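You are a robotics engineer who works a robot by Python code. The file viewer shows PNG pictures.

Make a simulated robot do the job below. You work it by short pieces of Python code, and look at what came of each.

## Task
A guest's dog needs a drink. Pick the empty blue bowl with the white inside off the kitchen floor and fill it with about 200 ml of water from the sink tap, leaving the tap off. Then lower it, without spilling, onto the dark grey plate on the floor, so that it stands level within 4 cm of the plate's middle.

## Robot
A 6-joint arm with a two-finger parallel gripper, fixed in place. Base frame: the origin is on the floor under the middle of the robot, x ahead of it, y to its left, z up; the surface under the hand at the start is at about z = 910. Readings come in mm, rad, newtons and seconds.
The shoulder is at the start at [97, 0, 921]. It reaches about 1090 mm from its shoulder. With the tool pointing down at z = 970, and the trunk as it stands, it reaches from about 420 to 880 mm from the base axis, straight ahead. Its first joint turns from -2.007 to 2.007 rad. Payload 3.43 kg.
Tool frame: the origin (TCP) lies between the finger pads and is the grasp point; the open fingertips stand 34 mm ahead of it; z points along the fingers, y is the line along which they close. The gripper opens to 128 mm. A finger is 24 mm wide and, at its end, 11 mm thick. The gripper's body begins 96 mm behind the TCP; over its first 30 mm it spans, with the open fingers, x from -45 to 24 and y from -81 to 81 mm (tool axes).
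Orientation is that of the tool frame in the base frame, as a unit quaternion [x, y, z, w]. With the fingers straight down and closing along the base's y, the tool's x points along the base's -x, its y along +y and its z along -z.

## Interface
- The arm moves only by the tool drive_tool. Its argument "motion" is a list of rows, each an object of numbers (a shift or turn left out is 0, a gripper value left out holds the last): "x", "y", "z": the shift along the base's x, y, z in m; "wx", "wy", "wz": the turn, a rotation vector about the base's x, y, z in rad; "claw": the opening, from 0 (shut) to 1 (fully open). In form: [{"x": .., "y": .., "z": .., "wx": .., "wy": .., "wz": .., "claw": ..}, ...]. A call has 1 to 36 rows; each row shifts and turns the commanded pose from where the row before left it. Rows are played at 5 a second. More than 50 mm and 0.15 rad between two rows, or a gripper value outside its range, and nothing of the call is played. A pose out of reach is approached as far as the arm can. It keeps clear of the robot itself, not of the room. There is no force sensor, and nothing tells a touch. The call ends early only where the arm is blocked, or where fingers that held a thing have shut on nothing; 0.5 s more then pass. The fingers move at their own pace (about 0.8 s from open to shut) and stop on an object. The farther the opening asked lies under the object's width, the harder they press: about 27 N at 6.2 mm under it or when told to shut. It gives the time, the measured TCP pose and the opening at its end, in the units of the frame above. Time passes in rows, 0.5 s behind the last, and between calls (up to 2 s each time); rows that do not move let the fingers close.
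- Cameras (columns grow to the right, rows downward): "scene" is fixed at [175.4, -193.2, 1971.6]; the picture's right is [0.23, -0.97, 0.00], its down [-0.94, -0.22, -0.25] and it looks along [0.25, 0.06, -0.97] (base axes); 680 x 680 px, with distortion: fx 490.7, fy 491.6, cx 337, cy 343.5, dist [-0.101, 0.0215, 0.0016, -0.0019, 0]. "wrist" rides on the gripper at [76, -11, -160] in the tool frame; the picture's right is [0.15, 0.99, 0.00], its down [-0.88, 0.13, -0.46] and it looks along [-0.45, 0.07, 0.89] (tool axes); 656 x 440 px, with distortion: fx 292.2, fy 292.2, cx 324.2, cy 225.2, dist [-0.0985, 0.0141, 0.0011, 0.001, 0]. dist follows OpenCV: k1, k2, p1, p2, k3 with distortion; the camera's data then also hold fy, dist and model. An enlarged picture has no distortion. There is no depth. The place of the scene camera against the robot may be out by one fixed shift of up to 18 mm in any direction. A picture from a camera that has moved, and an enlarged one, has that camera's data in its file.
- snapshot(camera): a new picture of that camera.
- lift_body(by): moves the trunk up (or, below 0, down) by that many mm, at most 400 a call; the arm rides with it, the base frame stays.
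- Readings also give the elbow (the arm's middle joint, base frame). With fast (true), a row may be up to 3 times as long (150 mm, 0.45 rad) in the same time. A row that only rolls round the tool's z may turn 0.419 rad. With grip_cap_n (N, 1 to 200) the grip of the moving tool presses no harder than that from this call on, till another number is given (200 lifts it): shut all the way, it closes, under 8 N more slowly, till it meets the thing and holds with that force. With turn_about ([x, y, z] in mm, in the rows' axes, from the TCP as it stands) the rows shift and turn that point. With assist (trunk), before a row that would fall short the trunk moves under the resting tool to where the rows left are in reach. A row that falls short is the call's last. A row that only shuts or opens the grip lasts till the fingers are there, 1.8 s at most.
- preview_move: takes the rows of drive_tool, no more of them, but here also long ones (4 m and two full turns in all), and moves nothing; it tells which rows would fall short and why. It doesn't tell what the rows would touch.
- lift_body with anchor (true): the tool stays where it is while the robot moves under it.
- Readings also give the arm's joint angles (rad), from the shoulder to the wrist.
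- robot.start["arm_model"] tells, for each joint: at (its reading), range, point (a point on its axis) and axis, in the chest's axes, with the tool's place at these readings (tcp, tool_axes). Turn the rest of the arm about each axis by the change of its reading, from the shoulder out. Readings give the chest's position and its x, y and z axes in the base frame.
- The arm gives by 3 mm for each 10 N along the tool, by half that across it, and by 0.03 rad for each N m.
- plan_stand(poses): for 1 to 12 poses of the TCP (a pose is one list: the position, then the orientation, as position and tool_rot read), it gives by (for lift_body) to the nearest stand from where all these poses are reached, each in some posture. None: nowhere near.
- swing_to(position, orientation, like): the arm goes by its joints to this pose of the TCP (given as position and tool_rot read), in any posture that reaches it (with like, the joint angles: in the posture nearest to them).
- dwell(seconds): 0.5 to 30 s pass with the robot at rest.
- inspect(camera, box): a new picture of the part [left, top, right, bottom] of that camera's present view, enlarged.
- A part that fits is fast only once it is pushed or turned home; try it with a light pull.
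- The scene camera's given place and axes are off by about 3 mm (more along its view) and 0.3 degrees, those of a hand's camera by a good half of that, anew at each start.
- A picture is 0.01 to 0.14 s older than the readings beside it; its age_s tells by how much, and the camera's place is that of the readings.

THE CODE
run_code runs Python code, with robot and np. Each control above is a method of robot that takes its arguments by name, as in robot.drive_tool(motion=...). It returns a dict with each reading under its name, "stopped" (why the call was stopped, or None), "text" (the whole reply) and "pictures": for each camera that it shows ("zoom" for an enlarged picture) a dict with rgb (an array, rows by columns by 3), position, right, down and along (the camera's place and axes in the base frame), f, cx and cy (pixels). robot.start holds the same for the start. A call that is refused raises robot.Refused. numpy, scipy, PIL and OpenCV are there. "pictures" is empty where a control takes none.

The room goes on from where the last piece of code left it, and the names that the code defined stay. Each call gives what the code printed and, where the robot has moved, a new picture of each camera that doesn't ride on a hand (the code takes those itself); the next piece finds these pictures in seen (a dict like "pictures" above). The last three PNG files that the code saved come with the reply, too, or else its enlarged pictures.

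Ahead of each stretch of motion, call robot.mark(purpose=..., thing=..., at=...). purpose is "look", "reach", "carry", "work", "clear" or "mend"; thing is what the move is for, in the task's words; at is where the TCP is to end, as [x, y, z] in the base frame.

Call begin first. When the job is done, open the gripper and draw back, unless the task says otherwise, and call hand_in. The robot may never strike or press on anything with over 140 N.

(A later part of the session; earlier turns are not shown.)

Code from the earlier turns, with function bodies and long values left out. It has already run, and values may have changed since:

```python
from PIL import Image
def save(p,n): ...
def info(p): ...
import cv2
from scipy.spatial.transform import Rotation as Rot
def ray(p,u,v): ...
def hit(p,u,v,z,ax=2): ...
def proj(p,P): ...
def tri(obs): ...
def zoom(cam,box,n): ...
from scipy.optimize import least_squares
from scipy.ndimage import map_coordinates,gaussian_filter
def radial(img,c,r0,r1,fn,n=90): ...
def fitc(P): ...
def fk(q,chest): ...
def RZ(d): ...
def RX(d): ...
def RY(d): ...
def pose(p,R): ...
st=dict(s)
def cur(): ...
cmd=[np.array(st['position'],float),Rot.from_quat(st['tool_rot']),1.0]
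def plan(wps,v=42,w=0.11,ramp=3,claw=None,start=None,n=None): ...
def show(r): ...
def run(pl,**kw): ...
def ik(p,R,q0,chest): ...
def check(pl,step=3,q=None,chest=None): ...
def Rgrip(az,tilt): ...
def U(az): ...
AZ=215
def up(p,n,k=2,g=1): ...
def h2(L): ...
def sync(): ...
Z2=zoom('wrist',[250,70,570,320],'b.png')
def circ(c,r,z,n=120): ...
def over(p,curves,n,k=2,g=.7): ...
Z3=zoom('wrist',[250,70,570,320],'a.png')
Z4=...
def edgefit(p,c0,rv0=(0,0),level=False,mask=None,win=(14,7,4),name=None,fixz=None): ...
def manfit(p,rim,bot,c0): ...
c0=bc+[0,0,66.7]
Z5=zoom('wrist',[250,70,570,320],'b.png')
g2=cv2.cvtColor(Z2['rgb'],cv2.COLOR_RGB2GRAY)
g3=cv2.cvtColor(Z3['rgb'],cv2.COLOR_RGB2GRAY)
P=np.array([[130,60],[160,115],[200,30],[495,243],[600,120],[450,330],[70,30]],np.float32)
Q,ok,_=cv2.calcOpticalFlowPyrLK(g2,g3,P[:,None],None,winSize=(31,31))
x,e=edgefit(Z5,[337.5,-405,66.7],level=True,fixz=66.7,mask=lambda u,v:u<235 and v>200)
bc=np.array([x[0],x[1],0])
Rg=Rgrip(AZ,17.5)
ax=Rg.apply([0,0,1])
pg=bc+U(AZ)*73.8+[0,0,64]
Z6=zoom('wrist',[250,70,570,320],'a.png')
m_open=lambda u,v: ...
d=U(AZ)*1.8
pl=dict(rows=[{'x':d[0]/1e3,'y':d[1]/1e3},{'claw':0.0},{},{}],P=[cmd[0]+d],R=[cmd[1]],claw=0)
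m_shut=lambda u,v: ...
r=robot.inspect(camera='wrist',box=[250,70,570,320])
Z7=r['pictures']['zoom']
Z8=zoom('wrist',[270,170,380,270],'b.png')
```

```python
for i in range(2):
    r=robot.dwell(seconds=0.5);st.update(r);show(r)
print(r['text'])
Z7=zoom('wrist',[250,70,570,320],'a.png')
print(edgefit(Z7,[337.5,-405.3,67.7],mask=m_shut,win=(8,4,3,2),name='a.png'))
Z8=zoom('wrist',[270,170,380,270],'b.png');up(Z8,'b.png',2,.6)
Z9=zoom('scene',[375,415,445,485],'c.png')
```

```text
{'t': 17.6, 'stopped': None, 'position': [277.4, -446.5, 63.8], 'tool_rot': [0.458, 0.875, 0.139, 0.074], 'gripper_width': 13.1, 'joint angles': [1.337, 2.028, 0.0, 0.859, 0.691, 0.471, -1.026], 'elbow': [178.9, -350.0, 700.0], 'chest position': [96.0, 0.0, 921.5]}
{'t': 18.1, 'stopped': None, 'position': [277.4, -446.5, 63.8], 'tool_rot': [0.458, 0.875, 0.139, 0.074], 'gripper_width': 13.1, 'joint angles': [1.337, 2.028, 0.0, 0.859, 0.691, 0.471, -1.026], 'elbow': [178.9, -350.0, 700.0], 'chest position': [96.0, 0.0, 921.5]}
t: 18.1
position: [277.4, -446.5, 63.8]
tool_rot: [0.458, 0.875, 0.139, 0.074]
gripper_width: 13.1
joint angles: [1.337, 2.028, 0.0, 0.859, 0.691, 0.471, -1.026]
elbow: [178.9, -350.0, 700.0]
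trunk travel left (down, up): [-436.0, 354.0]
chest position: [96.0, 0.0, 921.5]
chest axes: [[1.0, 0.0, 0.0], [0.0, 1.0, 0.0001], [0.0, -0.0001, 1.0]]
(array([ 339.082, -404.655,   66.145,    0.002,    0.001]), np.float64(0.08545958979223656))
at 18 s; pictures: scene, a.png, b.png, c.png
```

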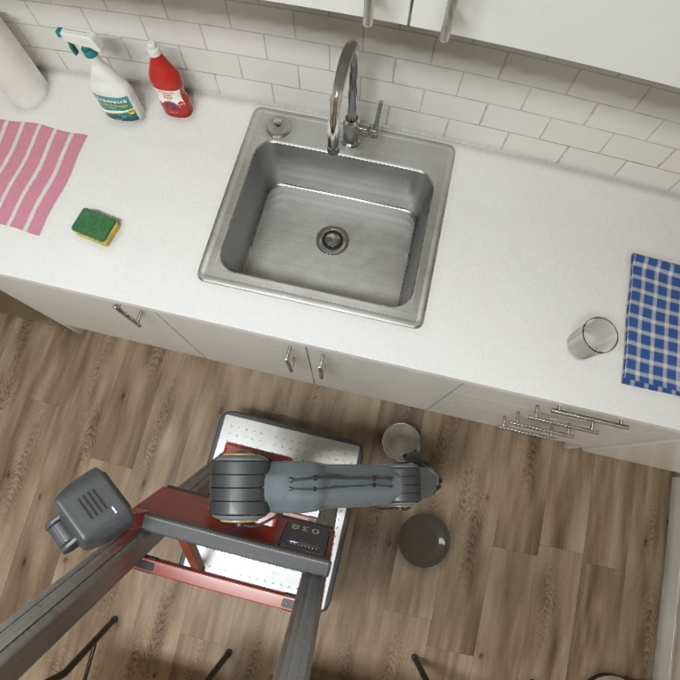

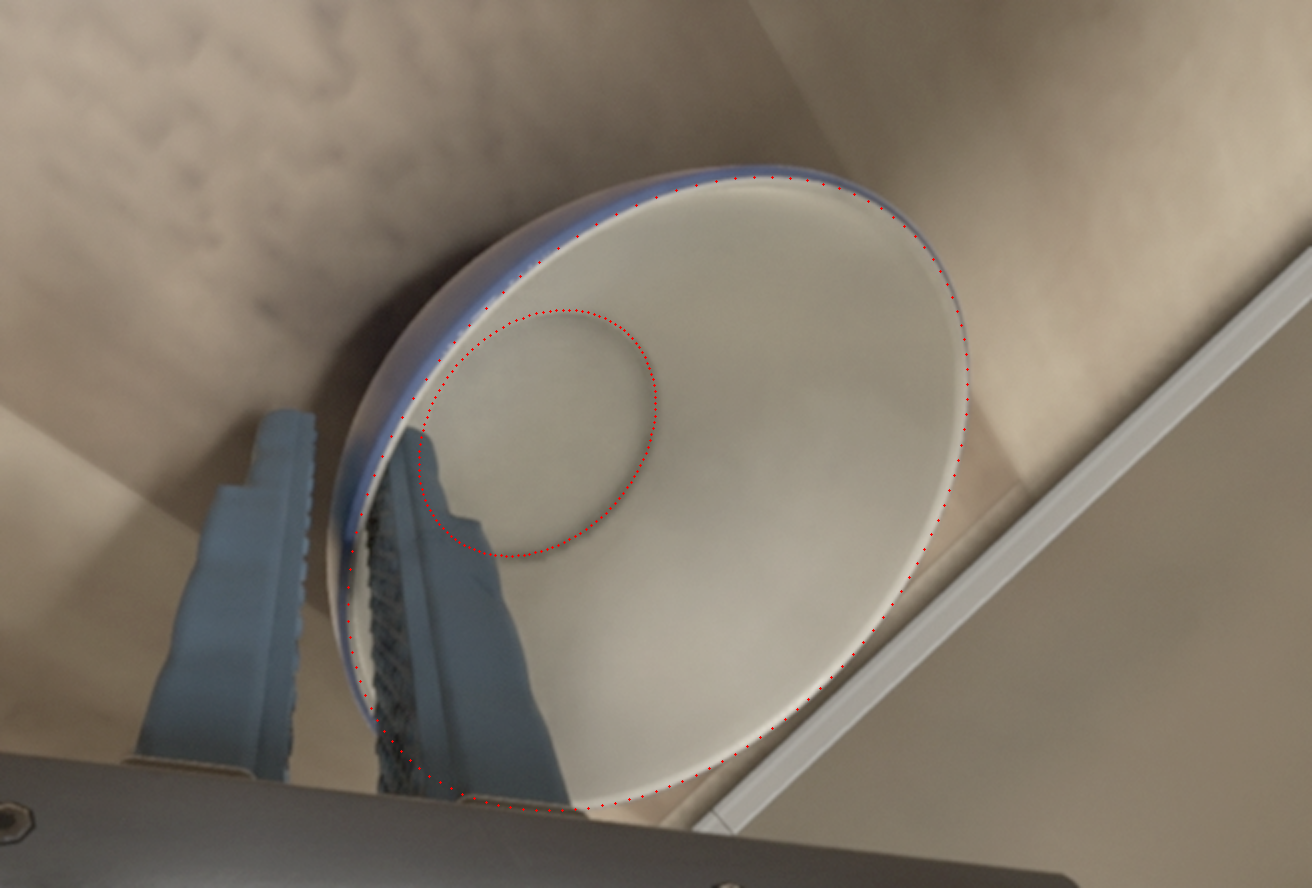

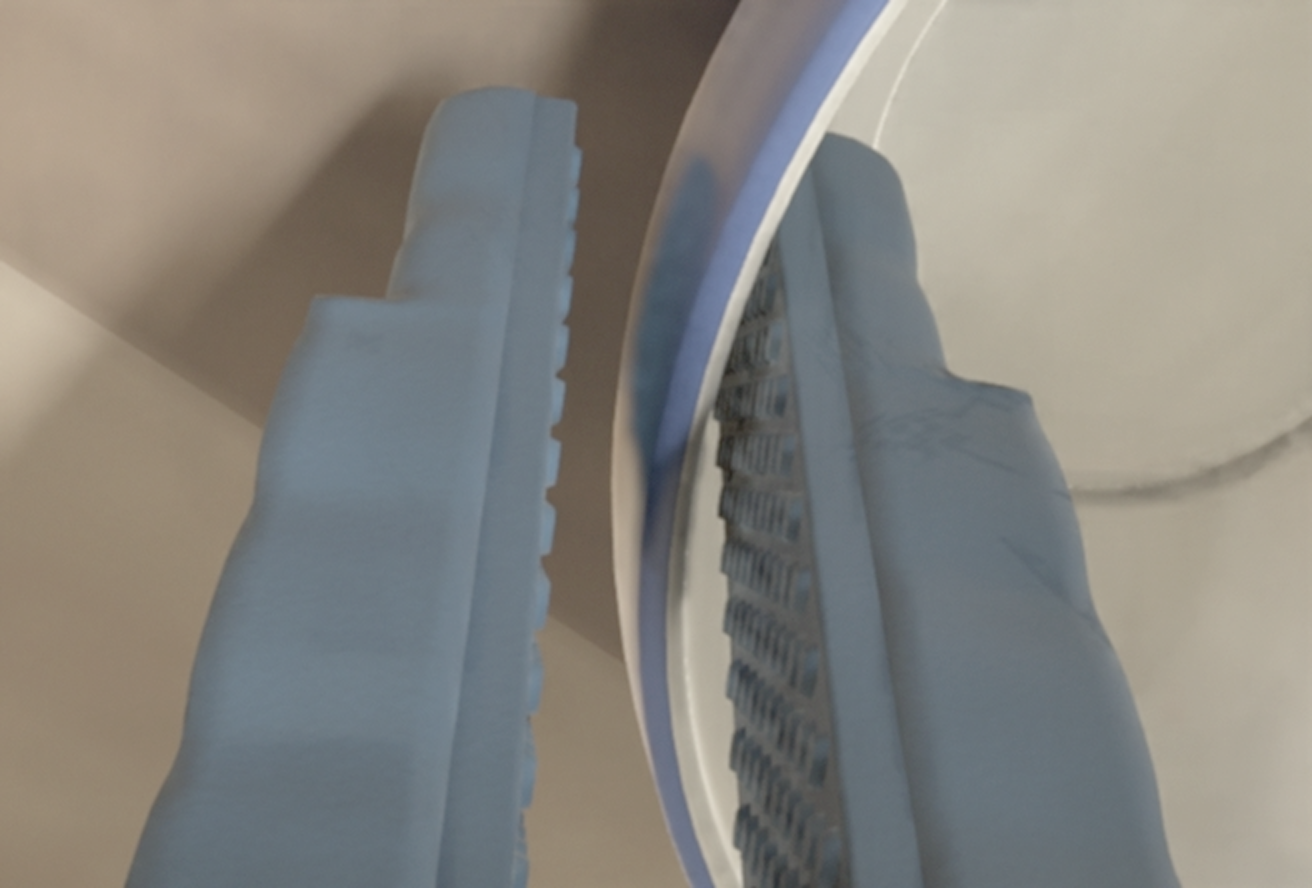

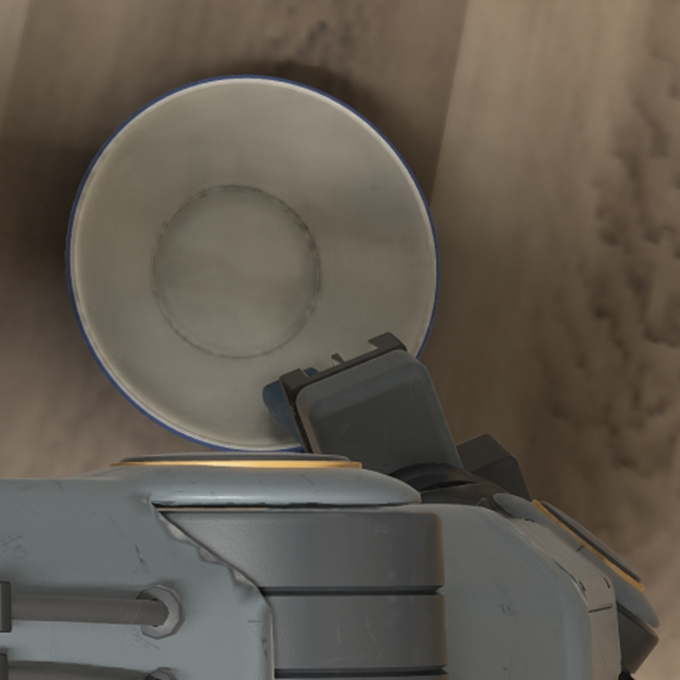

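```python
def rel(x,P=None):
    p,R=P or cur();n=Rot.from_rotvec([x[3],x[4],0]).apply([0,0,1]);c=R.inv().apply(x[:3]-p);nt=R.inv().apply(n)
    print('bowl',x,'| in tool',c.round(1),'rel tilt',np.degrees(np.arctan2(nt[1],-nt[2])).round(1),'side',np.degrees(np.arcsin(nt[0])).round(1),'| world tilt',np.degrees(np.hypot(x[3],x[4])).round(1))
xb=np.array([339.08,-404.65,66.1,.002,.001]);rel(xb)
pl=plan([(cmd[0]+[0,0,8],cmd[1])],n=5,ramp=1)
robot.mark(purpose='mend',thing='blue bowl',at=pl['P'][-1].tolist())
run(pl)
Z7=zoom('wrist',[250,70,570,320],'a.png')
xb,e=edgefit(Z7,xb[:3]+[0,0,4],mask=m_shut,win=(14,8,4,3,2),name='a.png');rel(xb);print(e)
Z8=zoom('wrist',[270,170,380,270],'b.png');up(Z8,'b.png',2,.6)
```

```text
bowl [ 339.08  -404.65    66.1      0.002    0.001] | in tool [-0.7 71.6 21. ] rel tilt 18.1 side -0.3 | world tilt 0.1
{'t': 19.5, 'stopped': None, 'position': [276.6, -446.4, 69.9], 'tool_rot': [0.457, 0.877, 0.132, 0.067], 'gripper_width': 13.1, 'joint angles': [1.33, 2.0, 0.0, 0.902, 0.689, 0.442, -1.026], 'elbow': [182.9, -355.5, 707.0], 'chest position': [96.0, -0.1, 921.5]}
err [-0.544  1.016 -2.1  ] [-0.002  0.009 -0.   ]
bowl [ 338.122 -403.968   68.659   -0.025    0.039] | in tool [-0.5 71.1 23.1] rel tilt 19.7 side 0.1 | world tilt 2.7
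0.07658482354224816
at 20 s; pictures: scene, a.png, b.png
```

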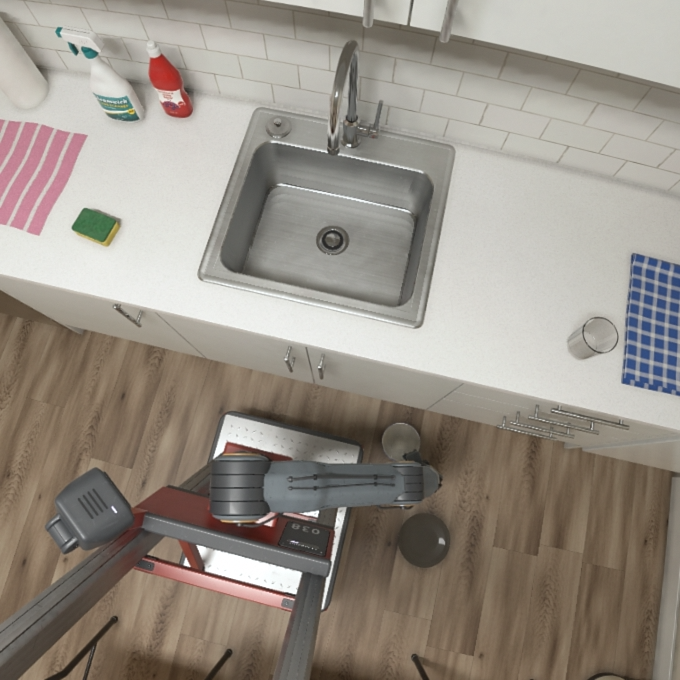

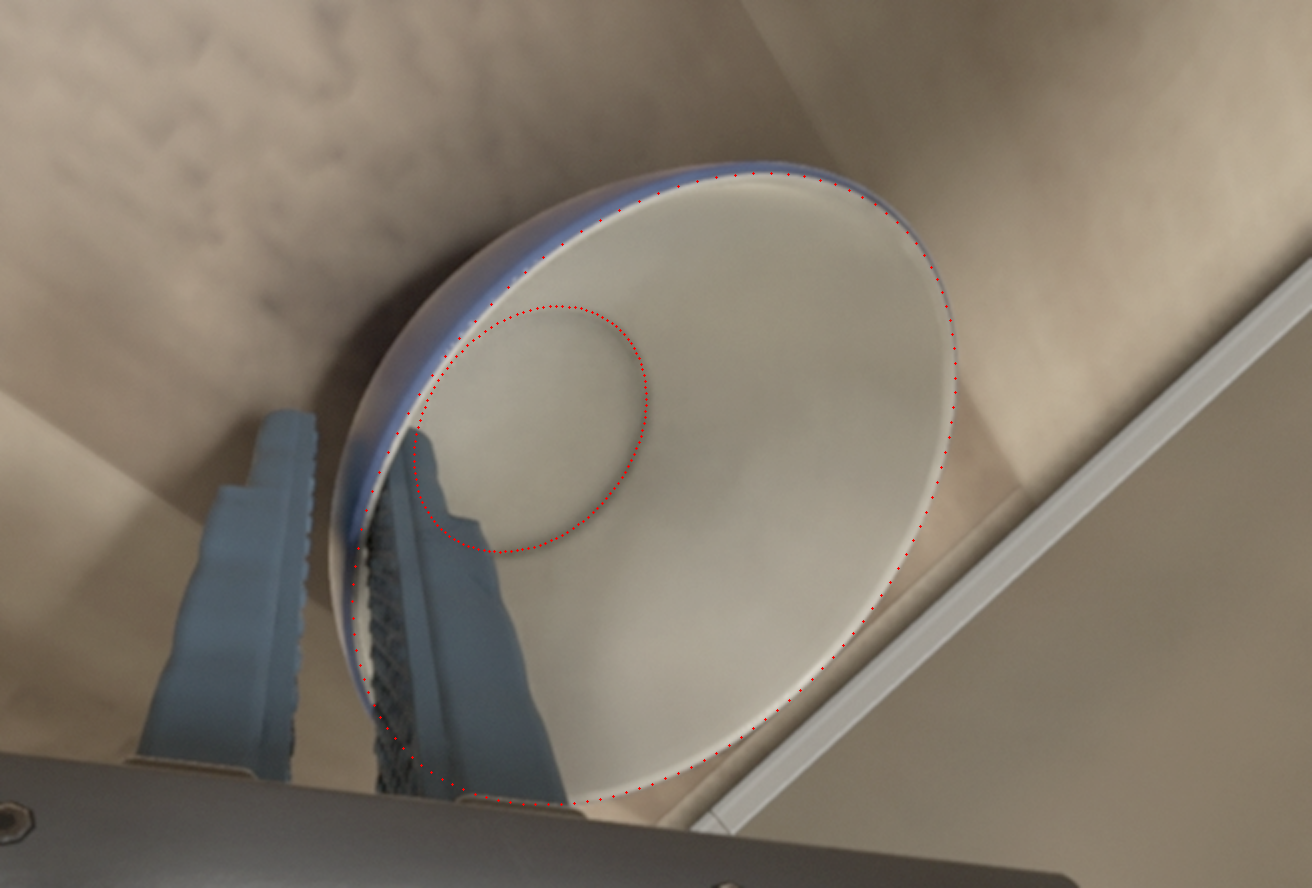

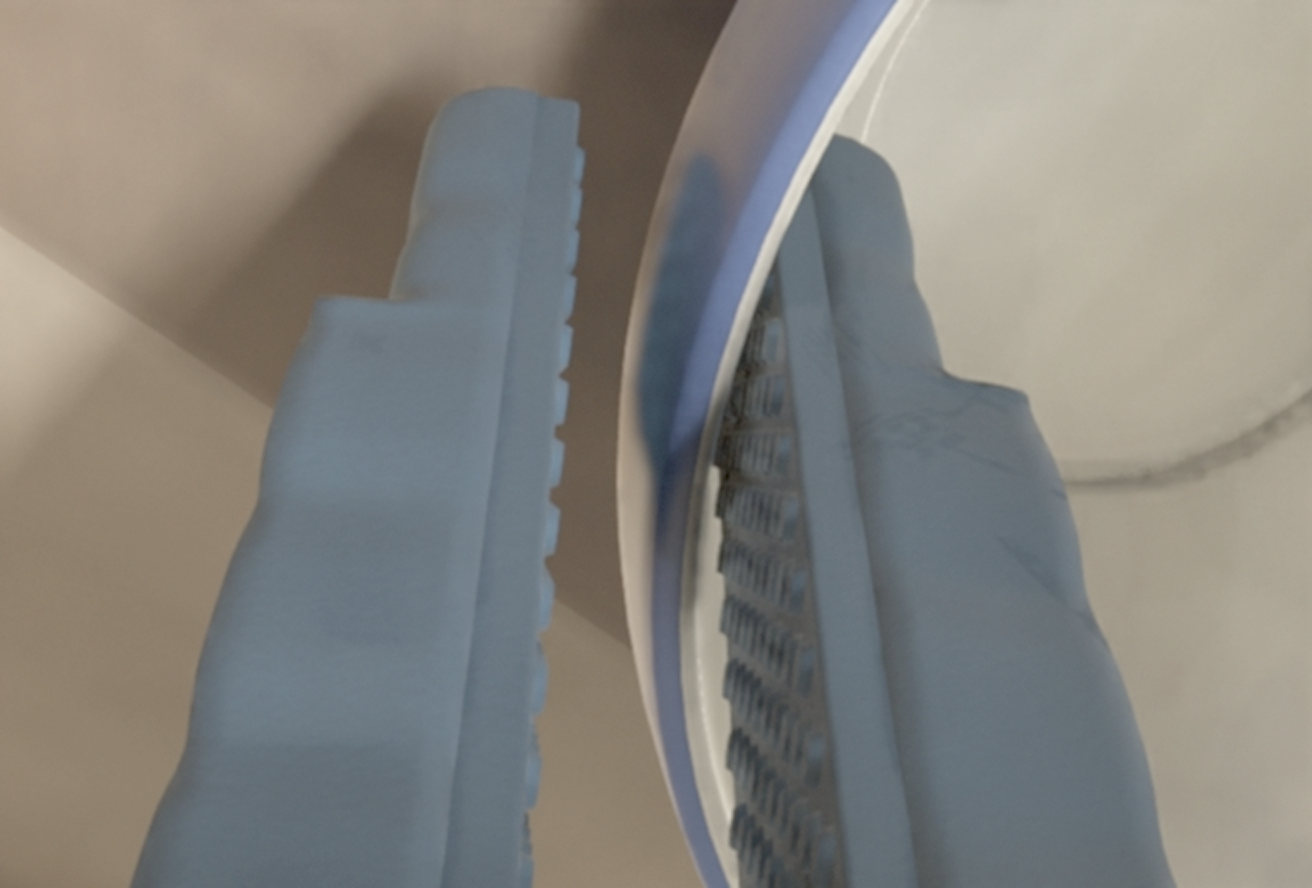

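```python
def held(name='a.png',win=(12,6,4,3,2)):
    global xb,inH,Zh
    Zh=zoom('wrist',[250,70,570,320],name);p,R=cur()
    c=p+R.apply(inH[0]);n=R.apply(inH[1])
    xb,e=edgefit(Zh,c,(-n[1],n[0]),mask=m_shut,win=win,name=name);rel(xb);print('res',round(e,3),'width',st['gripper_width'])
    inH=(R.inv().apply(xb[:3]-p),R.inv().apply(Rot.from_rotvec([xb[3],xb[4],0]).apply([0,0,1])))
p,R=cur();inH=(R.inv().apply(xb[:3]-p),R.inv().apply(Rot.from_rotvec([xb[3],xb[4],0]).apply([0,0,1])))
pl=plan([(cmd[0]+[0,0,10],Rgrip(AZ,20))],n=5,ramp=1)
robot.mark(purpose='carry',thing='blue bowl',at=pl['P'][-1].tolist())
run(pl);held()
r=robot.dwell(seconds=1);st.update(r);show(r);held('b.png')
```

```text
{'t': 20.9, 'stopped': None, 'position': [276.9, -446.2, 82.2], 'tool_rot': [0.454, 0.874, 0.153, 0.082], 'gripper_width': 13.1, 'joint angles': [1.353, 1.976, 0.0, 0.93, 0.745, 0.485, -1.103], 'elbow': [176.7, -360.1, 717.0], 'chest position': [96.1, -0.1, 921.5]}
err [-0.244  1.216  0.2  ] [-0.004 -0.002  0.001]
bowl [ 337.882 -403.408   84.546   -0.005   -0.006] | in tool [-0.  70.8 23.3] rel tilt 19.8 side 0.2 | world tilt 0.4
res 0.135 width 13.1
{'t': 21.9, 'stopped': None, 'position': [277.1, -446.4, 82.2], 'tool_rot': [0.454, 0.874, 0.152, 0.082], 'gripper_width': 13.1, 'joint angles': [1.353, 1.976, 0.0, 0.93, 0.745, 0.485, -1.101], 'elbow': [176.7, -360.1, 717.0], 'chest position': [96.1, -0.1, 921.5]}
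bowl [ 337.888 -403.605   84.708   -0.004   -0.005] | in tool [ 0.1 70.8 22.9] rel tilt 19.8 side 0.1 | world tilt 0.4
res 0.139 width 13.1
at 22 s; pictures: scene, a.png, b.png
```

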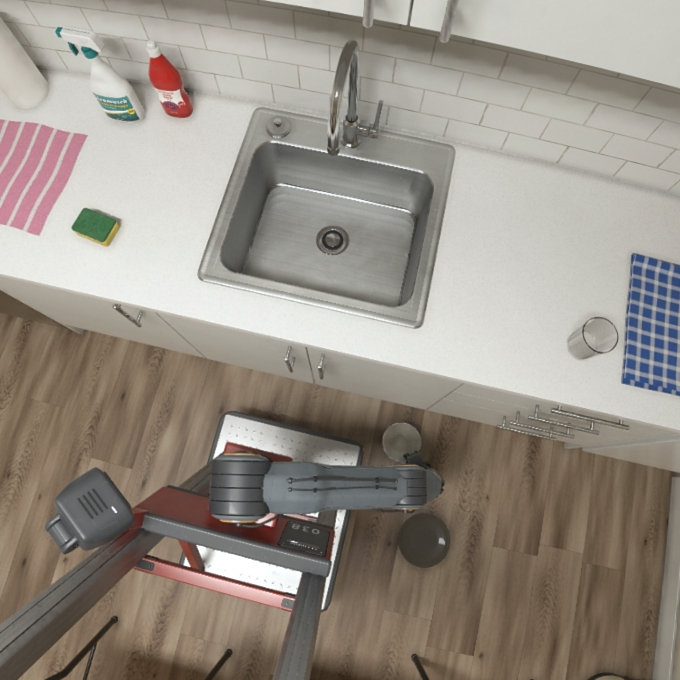

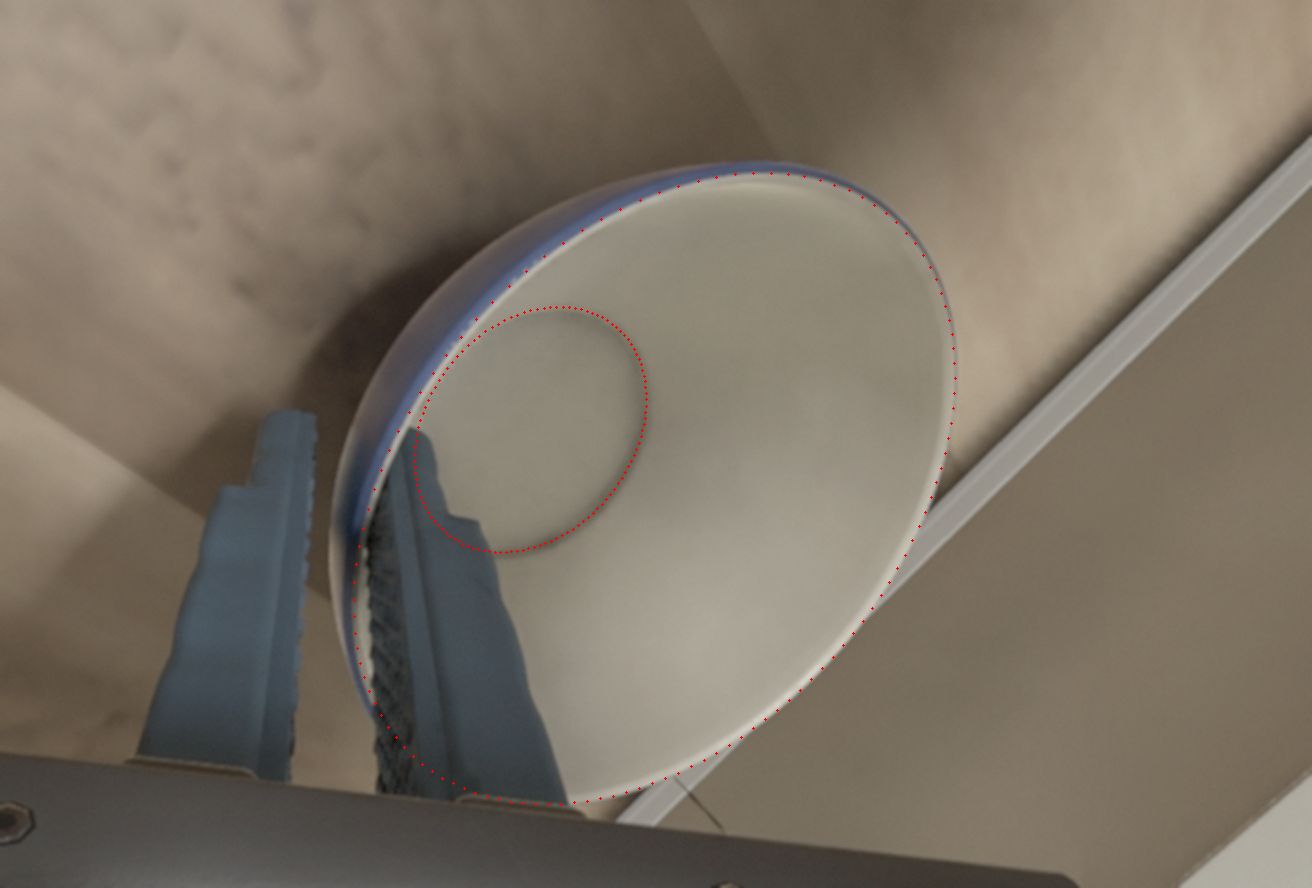

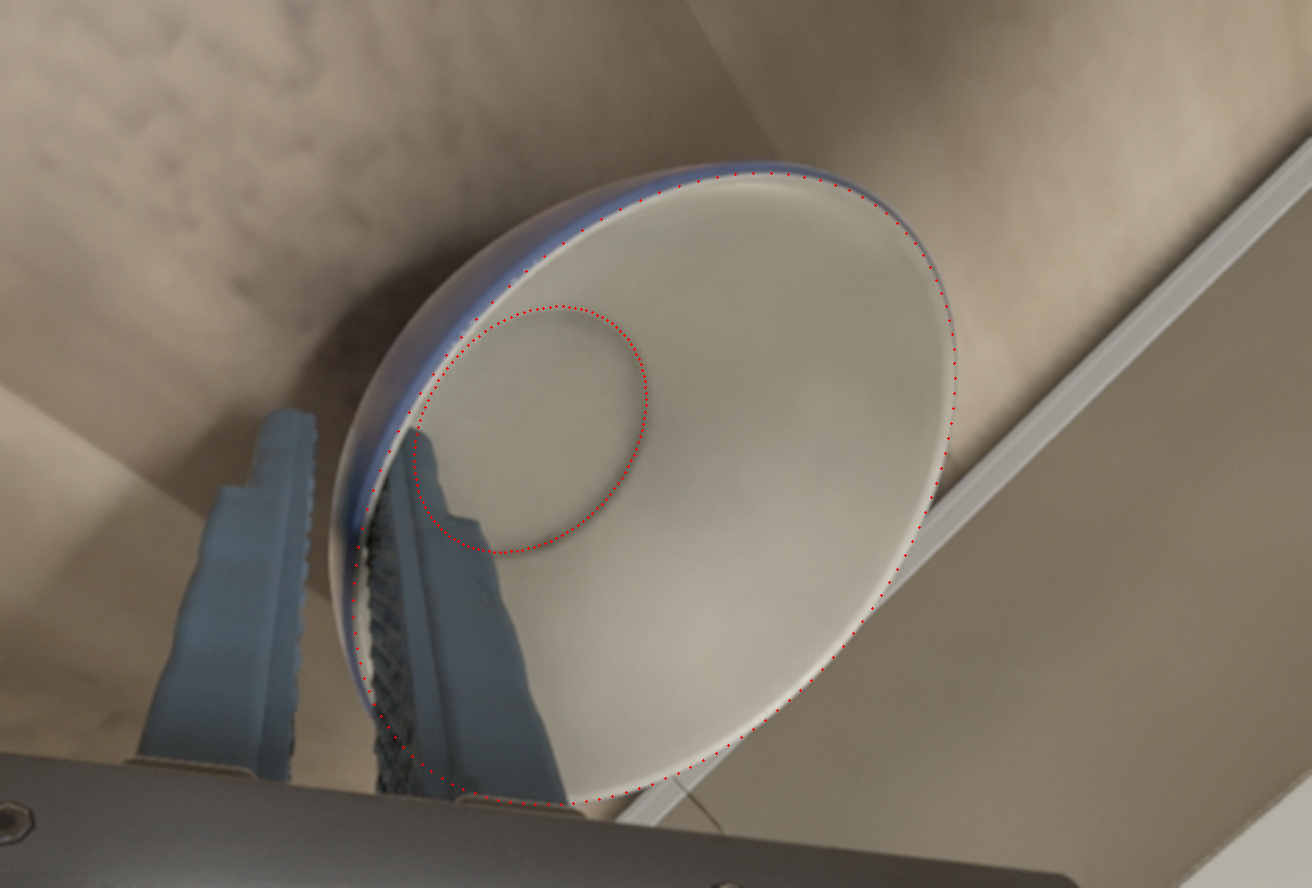

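```python
pl=plan([([250,-470,330],Rgrip(AZ,20)),([238,-480,800],Rgrip(AZ-3,20)),([245,-476,1040],Rgrip(AZ-8,20))],v=36,ramp=7)
pl2=plan([([430,-340,1090],Rgrip(195,20)),([560,-75,1100],Rgrip(180,20))],v=30,ramp=6,start=[pl['P'][-1],pl['R'][-1],0])
print(len(pl['rows']),len(pl2['rows']));q=check(pl,4);check(pl2,4,q)
t=robot.preview_move(motion=pl['rows'])['text'];print(t)
if t.startswith('every'):
    robot.mark(purpose='carry',thing='blue bowl',at=[712,-40,785])
    run(pl);held()
```

```text
34 24
0 [ 277. -447.   82.] [ 1.35  1.98  0.92  0.73  0.49 -1.08] elb [ 176. -360.  716.] wr [ 207. -497.  318.] 0.0
4 [ 273. -451.  114.] [ 1.36  1.89  1.05  0.78  0.47 -1.15] elb [ 177. -378.  753.] wr [ 202. -500.  350.] 0.0
8 [ 257. -464.  240.] [ 1.4   1.56  1.44  0.84  0.43 -1.25] elb [ 169. -414.  886.] wr [ 187. -514.  476.] 0.0
12 [ 248. -472.  382.] [ 1.42  1.23  1.73  0.76  0.46 -1.19] elb [ 159. -405. 1023.] wr [ 177. -521.  618.] 0.0
16 [ 243. -476.  524.] [ 1.43  0.91  1.9   0.61  0.57 -1.01] elb [ 147. -354. 1145.] wr [ 172. -525.  760.] 0.0
20 [ 239. -479.  666.] [ 1.44  0.62  1.97  0.47  0.76 -0.82] elb [ 133. -275. 1240.] wr [ 167. -526.  902.] 0.0
24 [ 238. -480.  809.] [ 1.44  0.37  1.94  0.38  1.01 -0.66] elb [ 121. -190. 1297.] wr [ 165. -525. 1045.] 0.0
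28 [ 241. -478.  951.] [ 1.44  0.21  1.8   0.34  1.29 -0.5 ] elb [ 113. -125. 1324.] wr [ 166. -520. 1187.] 0.0
32 [ 245. -476. 1036.] [ 1.43  0.15  1.66  0.33  1.46 -0.39] elb [ 110. -101. 1331.] wr [ 168. -515. 1272.] 0.0
34 [ 245. -476. 1040.] [ 1.43  0.15  1.65  0.33  1.47 -0.39] elb [ 110. -101. 1331.] wr [ 169. -515. 1276.] 0.0
0 [ 245. -476. 1040.] [ 1.43  0.15  1.65  0.33  1.47 -0.39] elb [ 110. -101. 1331.] wr [ 169. -515. 1276.] 0.0
4 [ 275. -461. 1049.] [ 1.37  0.11  1.67  0.34  1.45 -0.3 ] elb [ 114.  -87. 1334.] wr [ 197. -498. 1285.] 0.0
8 [ 367. -401. 1077.] [1.15 0.02 1.71 0.35 1.39 0.01] elb [ 116.  -45. 1341.] wr [ 287. -430. 1313.] 0.0
12 [ 449. -316. 1092.] [ 0.9  -0.08  1.78  0.33  1.3   0.38] elb [ 101.   -7. 1343.] wr [ 365. -336. 1328.] 0.0
16 [ 510. -215. 1097.] [ 0.6  -0.15  1.84  0.25  1.2   0.79] elb [  77.   13. 1343.] wr [ 425. -225. 1333.] 0.0
20 [ 551. -108. 1100.] [ 0.29 -0.18  1.87  0.12  1.13  1.22] elb [  61.   10. 1342.] wr [ 466. -111. 1336.] 0.0
24 [ 560.  -75. 1100.] [ 0.2  -0.18  1.87  0.07  1.12  1.35] elb [  60.    7. 1342.] wr [ 474.  -75. 1336.] 0.0
every row is in reach
{'t': 29.1, 'stopped': None, 'position': [244.8, -475.0, 1038.2], 'tool_rot': [0.513, 0.84, 0.148, 0.091], 'gripper_width': 13.1, 'joint angles': [1.435, 0.143, 0.0, 1.66, 0.333, 1.464, -0.393], 'elbow': [109.6, -101.0, 1329.7], 'chest position': [96.0, 0.0, 921.5]}
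err [-0.2  1.  -1.8] [-0.001 -0.001  0.003]
bowl [ 311.521 -440.868 1040.84    -0.002   -0.003] | in tool [-0.1 71.3 23.2] rel tilt 19.9 side 0.1 | world tilt 0.2
res 0.09 width 13.1
at 29 s; pictures: scene, a.png
```

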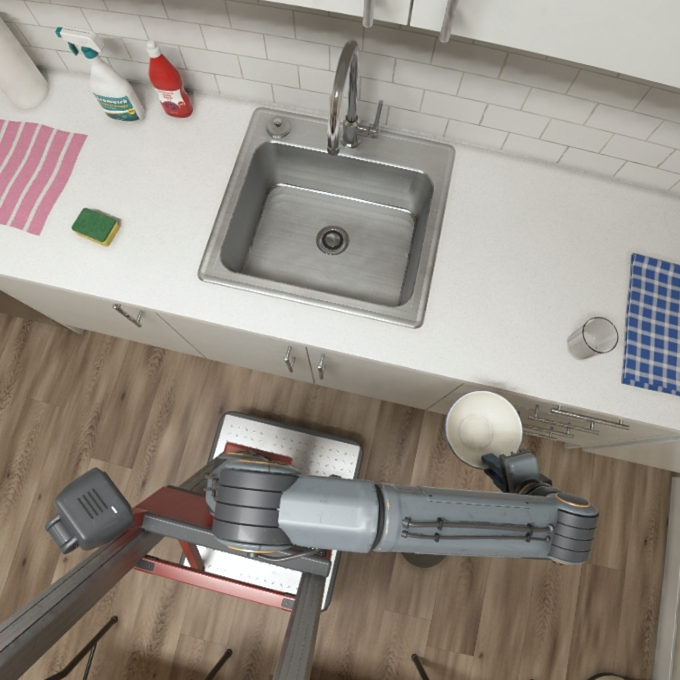

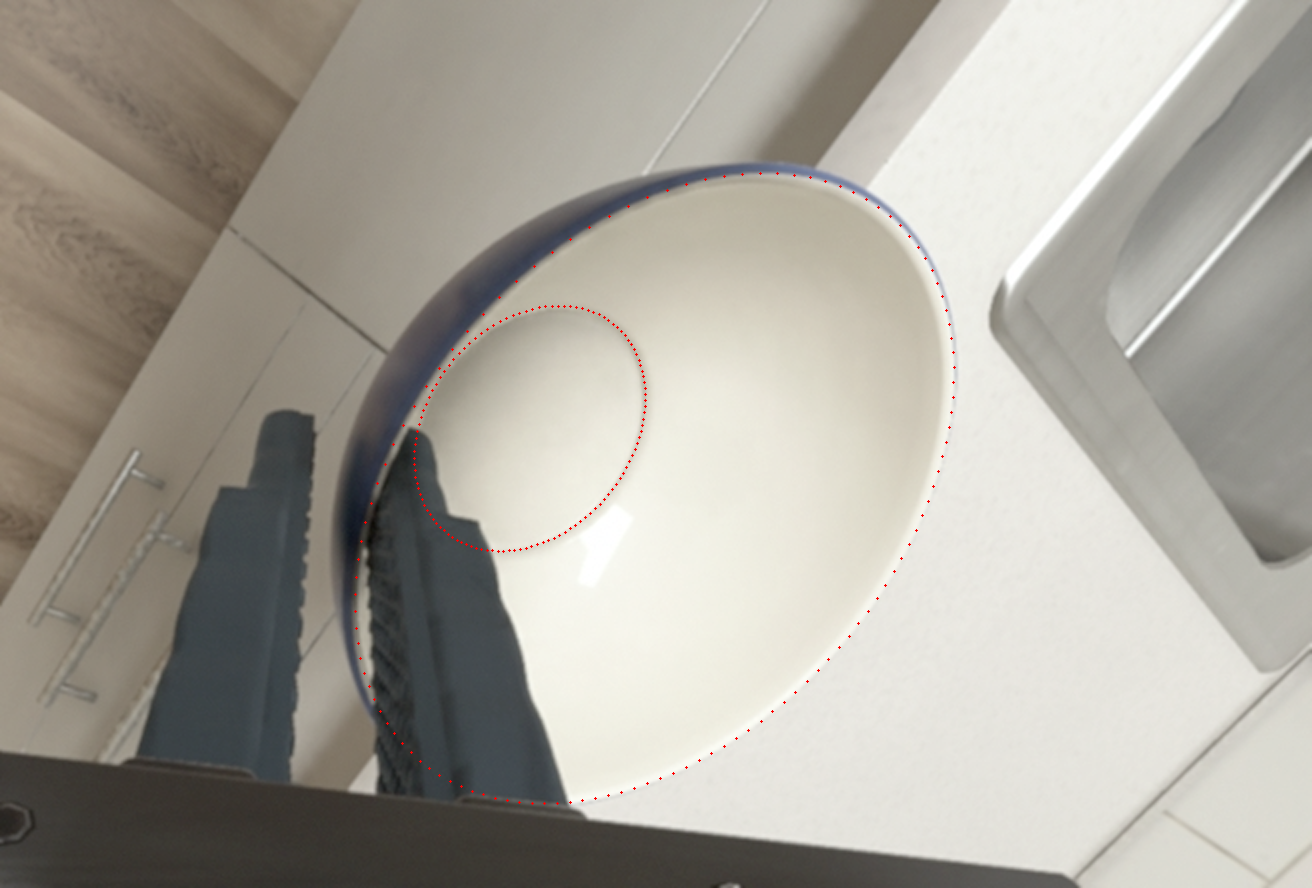

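```python
W3=robot.snapshot(camera='wrist')['pictures']['wrist'];save(W3,'a.png')
print(proj(W3,[[790,-38,1107],[975,-105,1070],[785,-37,720]]))
T1=zoom('wrist',[560,200,656,330],'b.png');up(T1,'b.png',2,1)
SB=zoom('scene',[438,385,530,477],'c.png')
def camat(p,R):
    d=dict(info(W3));p0,R0_=cur();M_=R*R0_.inv()
    d['position']=np.array(p)+M_.apply(W3['position']-p0)
    for k in('right','down','along'):d[k]=M_.apply(W3[k])
    return d
WREF=(info(W3),cur())
def camat(p,R):
    d=dict(WREF[0]);p0,R0_=WREF[1];M_=R*R0_.inv()
    d['position']=np.array(p)+M_.apply(WREF[0]['position']-p0)
    for k in('right','down','along'):d[k]=M_.apply(WREF[0][k])
    return d
for p,az in(([560,-75,1100],180),([560,-50,1060],180),([580,-40,1030],180),([600,-40,1010],180)):print(p,proj(camat(p,Rgrip(az,20)),[[790,-38,1107],[975,-105,1070],[785,-37,720]]).round())
```

```text
[[879.455 131.09 ]
 [740.118 218.979]
 [559.582  94.624]]
[560, -75, 1100] [[576. 180.]
 [595. 222.]
 [369. 109.]]
[560, -50, 1060] [[608. 227.]
 [616. 253.]
 [377. 126.]]
[580, -40, 1030] [[629. 259.]
 [629. 274.]
 [374. 134.]]
[600, -40, 1010] [[649. 279.]
 [640. 287.]
 [369. 135.]]
at 29 s; pictures: a.png, b.png, c.png
```

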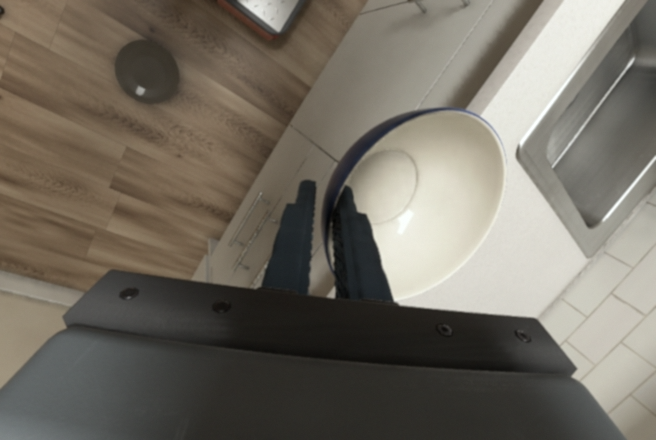

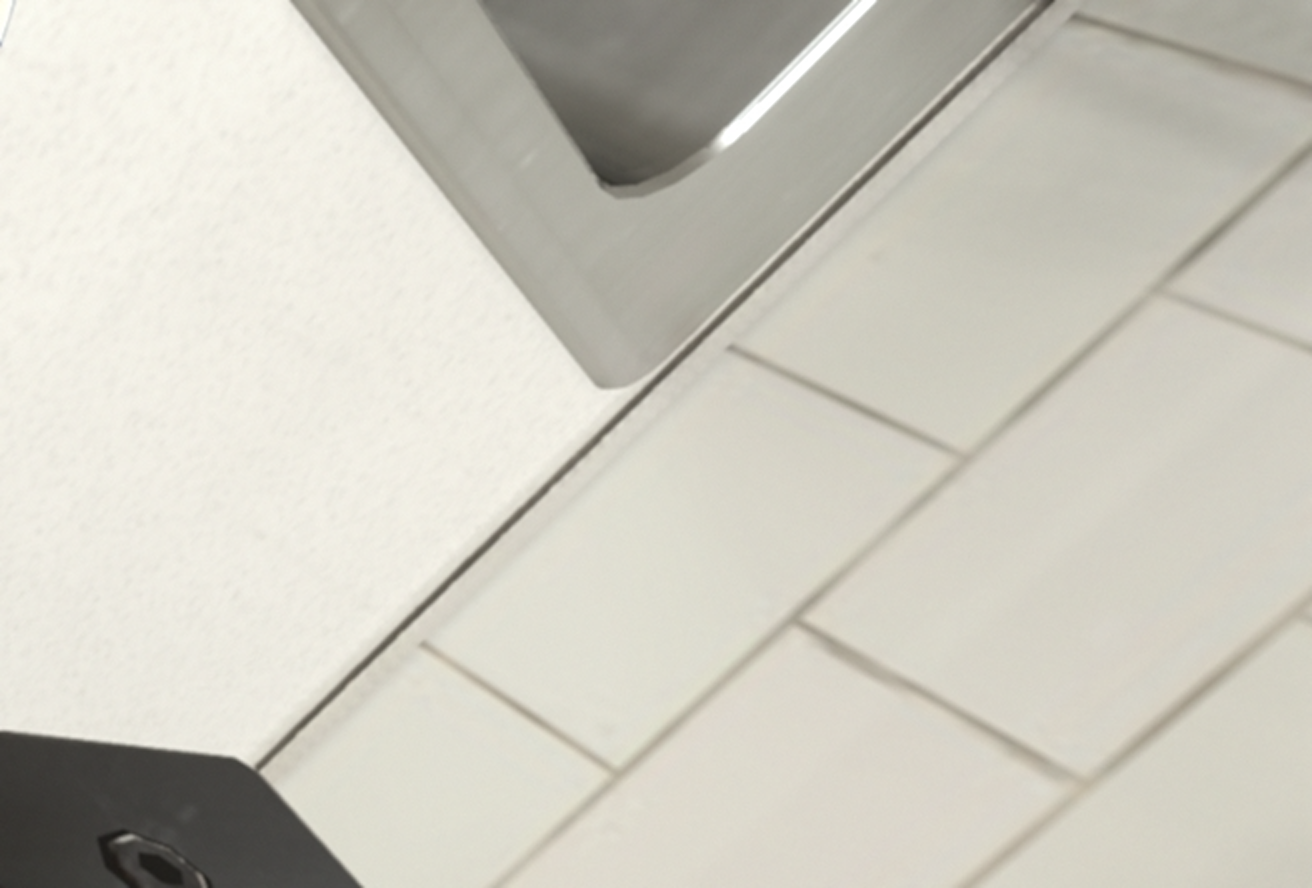

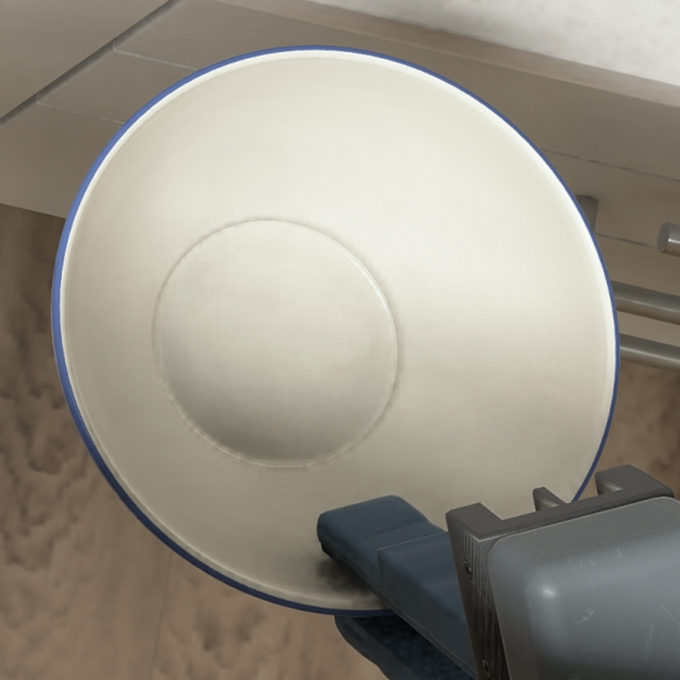

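```python
xs,e=edgefit(SB,xb[:3]+[1,-2,0],mask=lambda u,v:v>490 and u>370,win=(24,10,5,3));print('scene fit',xs,e,'wrist',xb);CAL1=(xs.copy(),xb.copy())
pl2=plan([([440,-335,1050],Rgrip(195,20)),([565,-50,1050],Rgrip(180,20))],v=32,ramp=6)
t=robot.preview_move(motion=pl2['rows'])['text'];print(t)
if t.startswith('every'):
    robot.mark(purpose='carry',thing='blue bowl',at=[712,-40,785])
    run(pl2);held()
    W4=robot.snapshot(camera='wrist')['pictures']['wrist'];up(W4,'a.png',2,1)
    T1=zoom('wrist',[520,190,656,310],'b.png');up(T1,'b.png',2,1)
    T2=zoom('wrist',[300,20,520,170],'c.png');up(T2,'c.png',2,1)
```

```text
scene fit [ 313.925 -447.146 1044.248   -0.001    0.022] 0.028718900664614466 wrist [ 311.521 -440.868 1040.84    -0.002   -0.003]
every row is in reach
{'t': 34.3, 'stopped': None, 'position': [563.4, -49.4, 1048.1], 'tool_rot': [0.696, 0.697, 0.124, 0.123], 'gripper_width': 13.1, 'joint angles': [0.127, -0.178, 0.0, 1.983, 0.054, 0.988, 1.421], 'elbow': [64.4, 4.5, 1342.8], 'chest position': [96.1, 0.1, 921.5]}
err [-1.6  0.6 -1.9] [ 0.001 -0.002  0.002]
bowl [ 639.346  -48.94  1052.073    0.003   -0.004] | in tool [ 0.3 72.7 22.4] rel tilt 19.9 side -0.1 | world tilt 0.3
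res 0.034 width 13.1
at 34 s; pictures: scene, a.png, b.png, c.png
```

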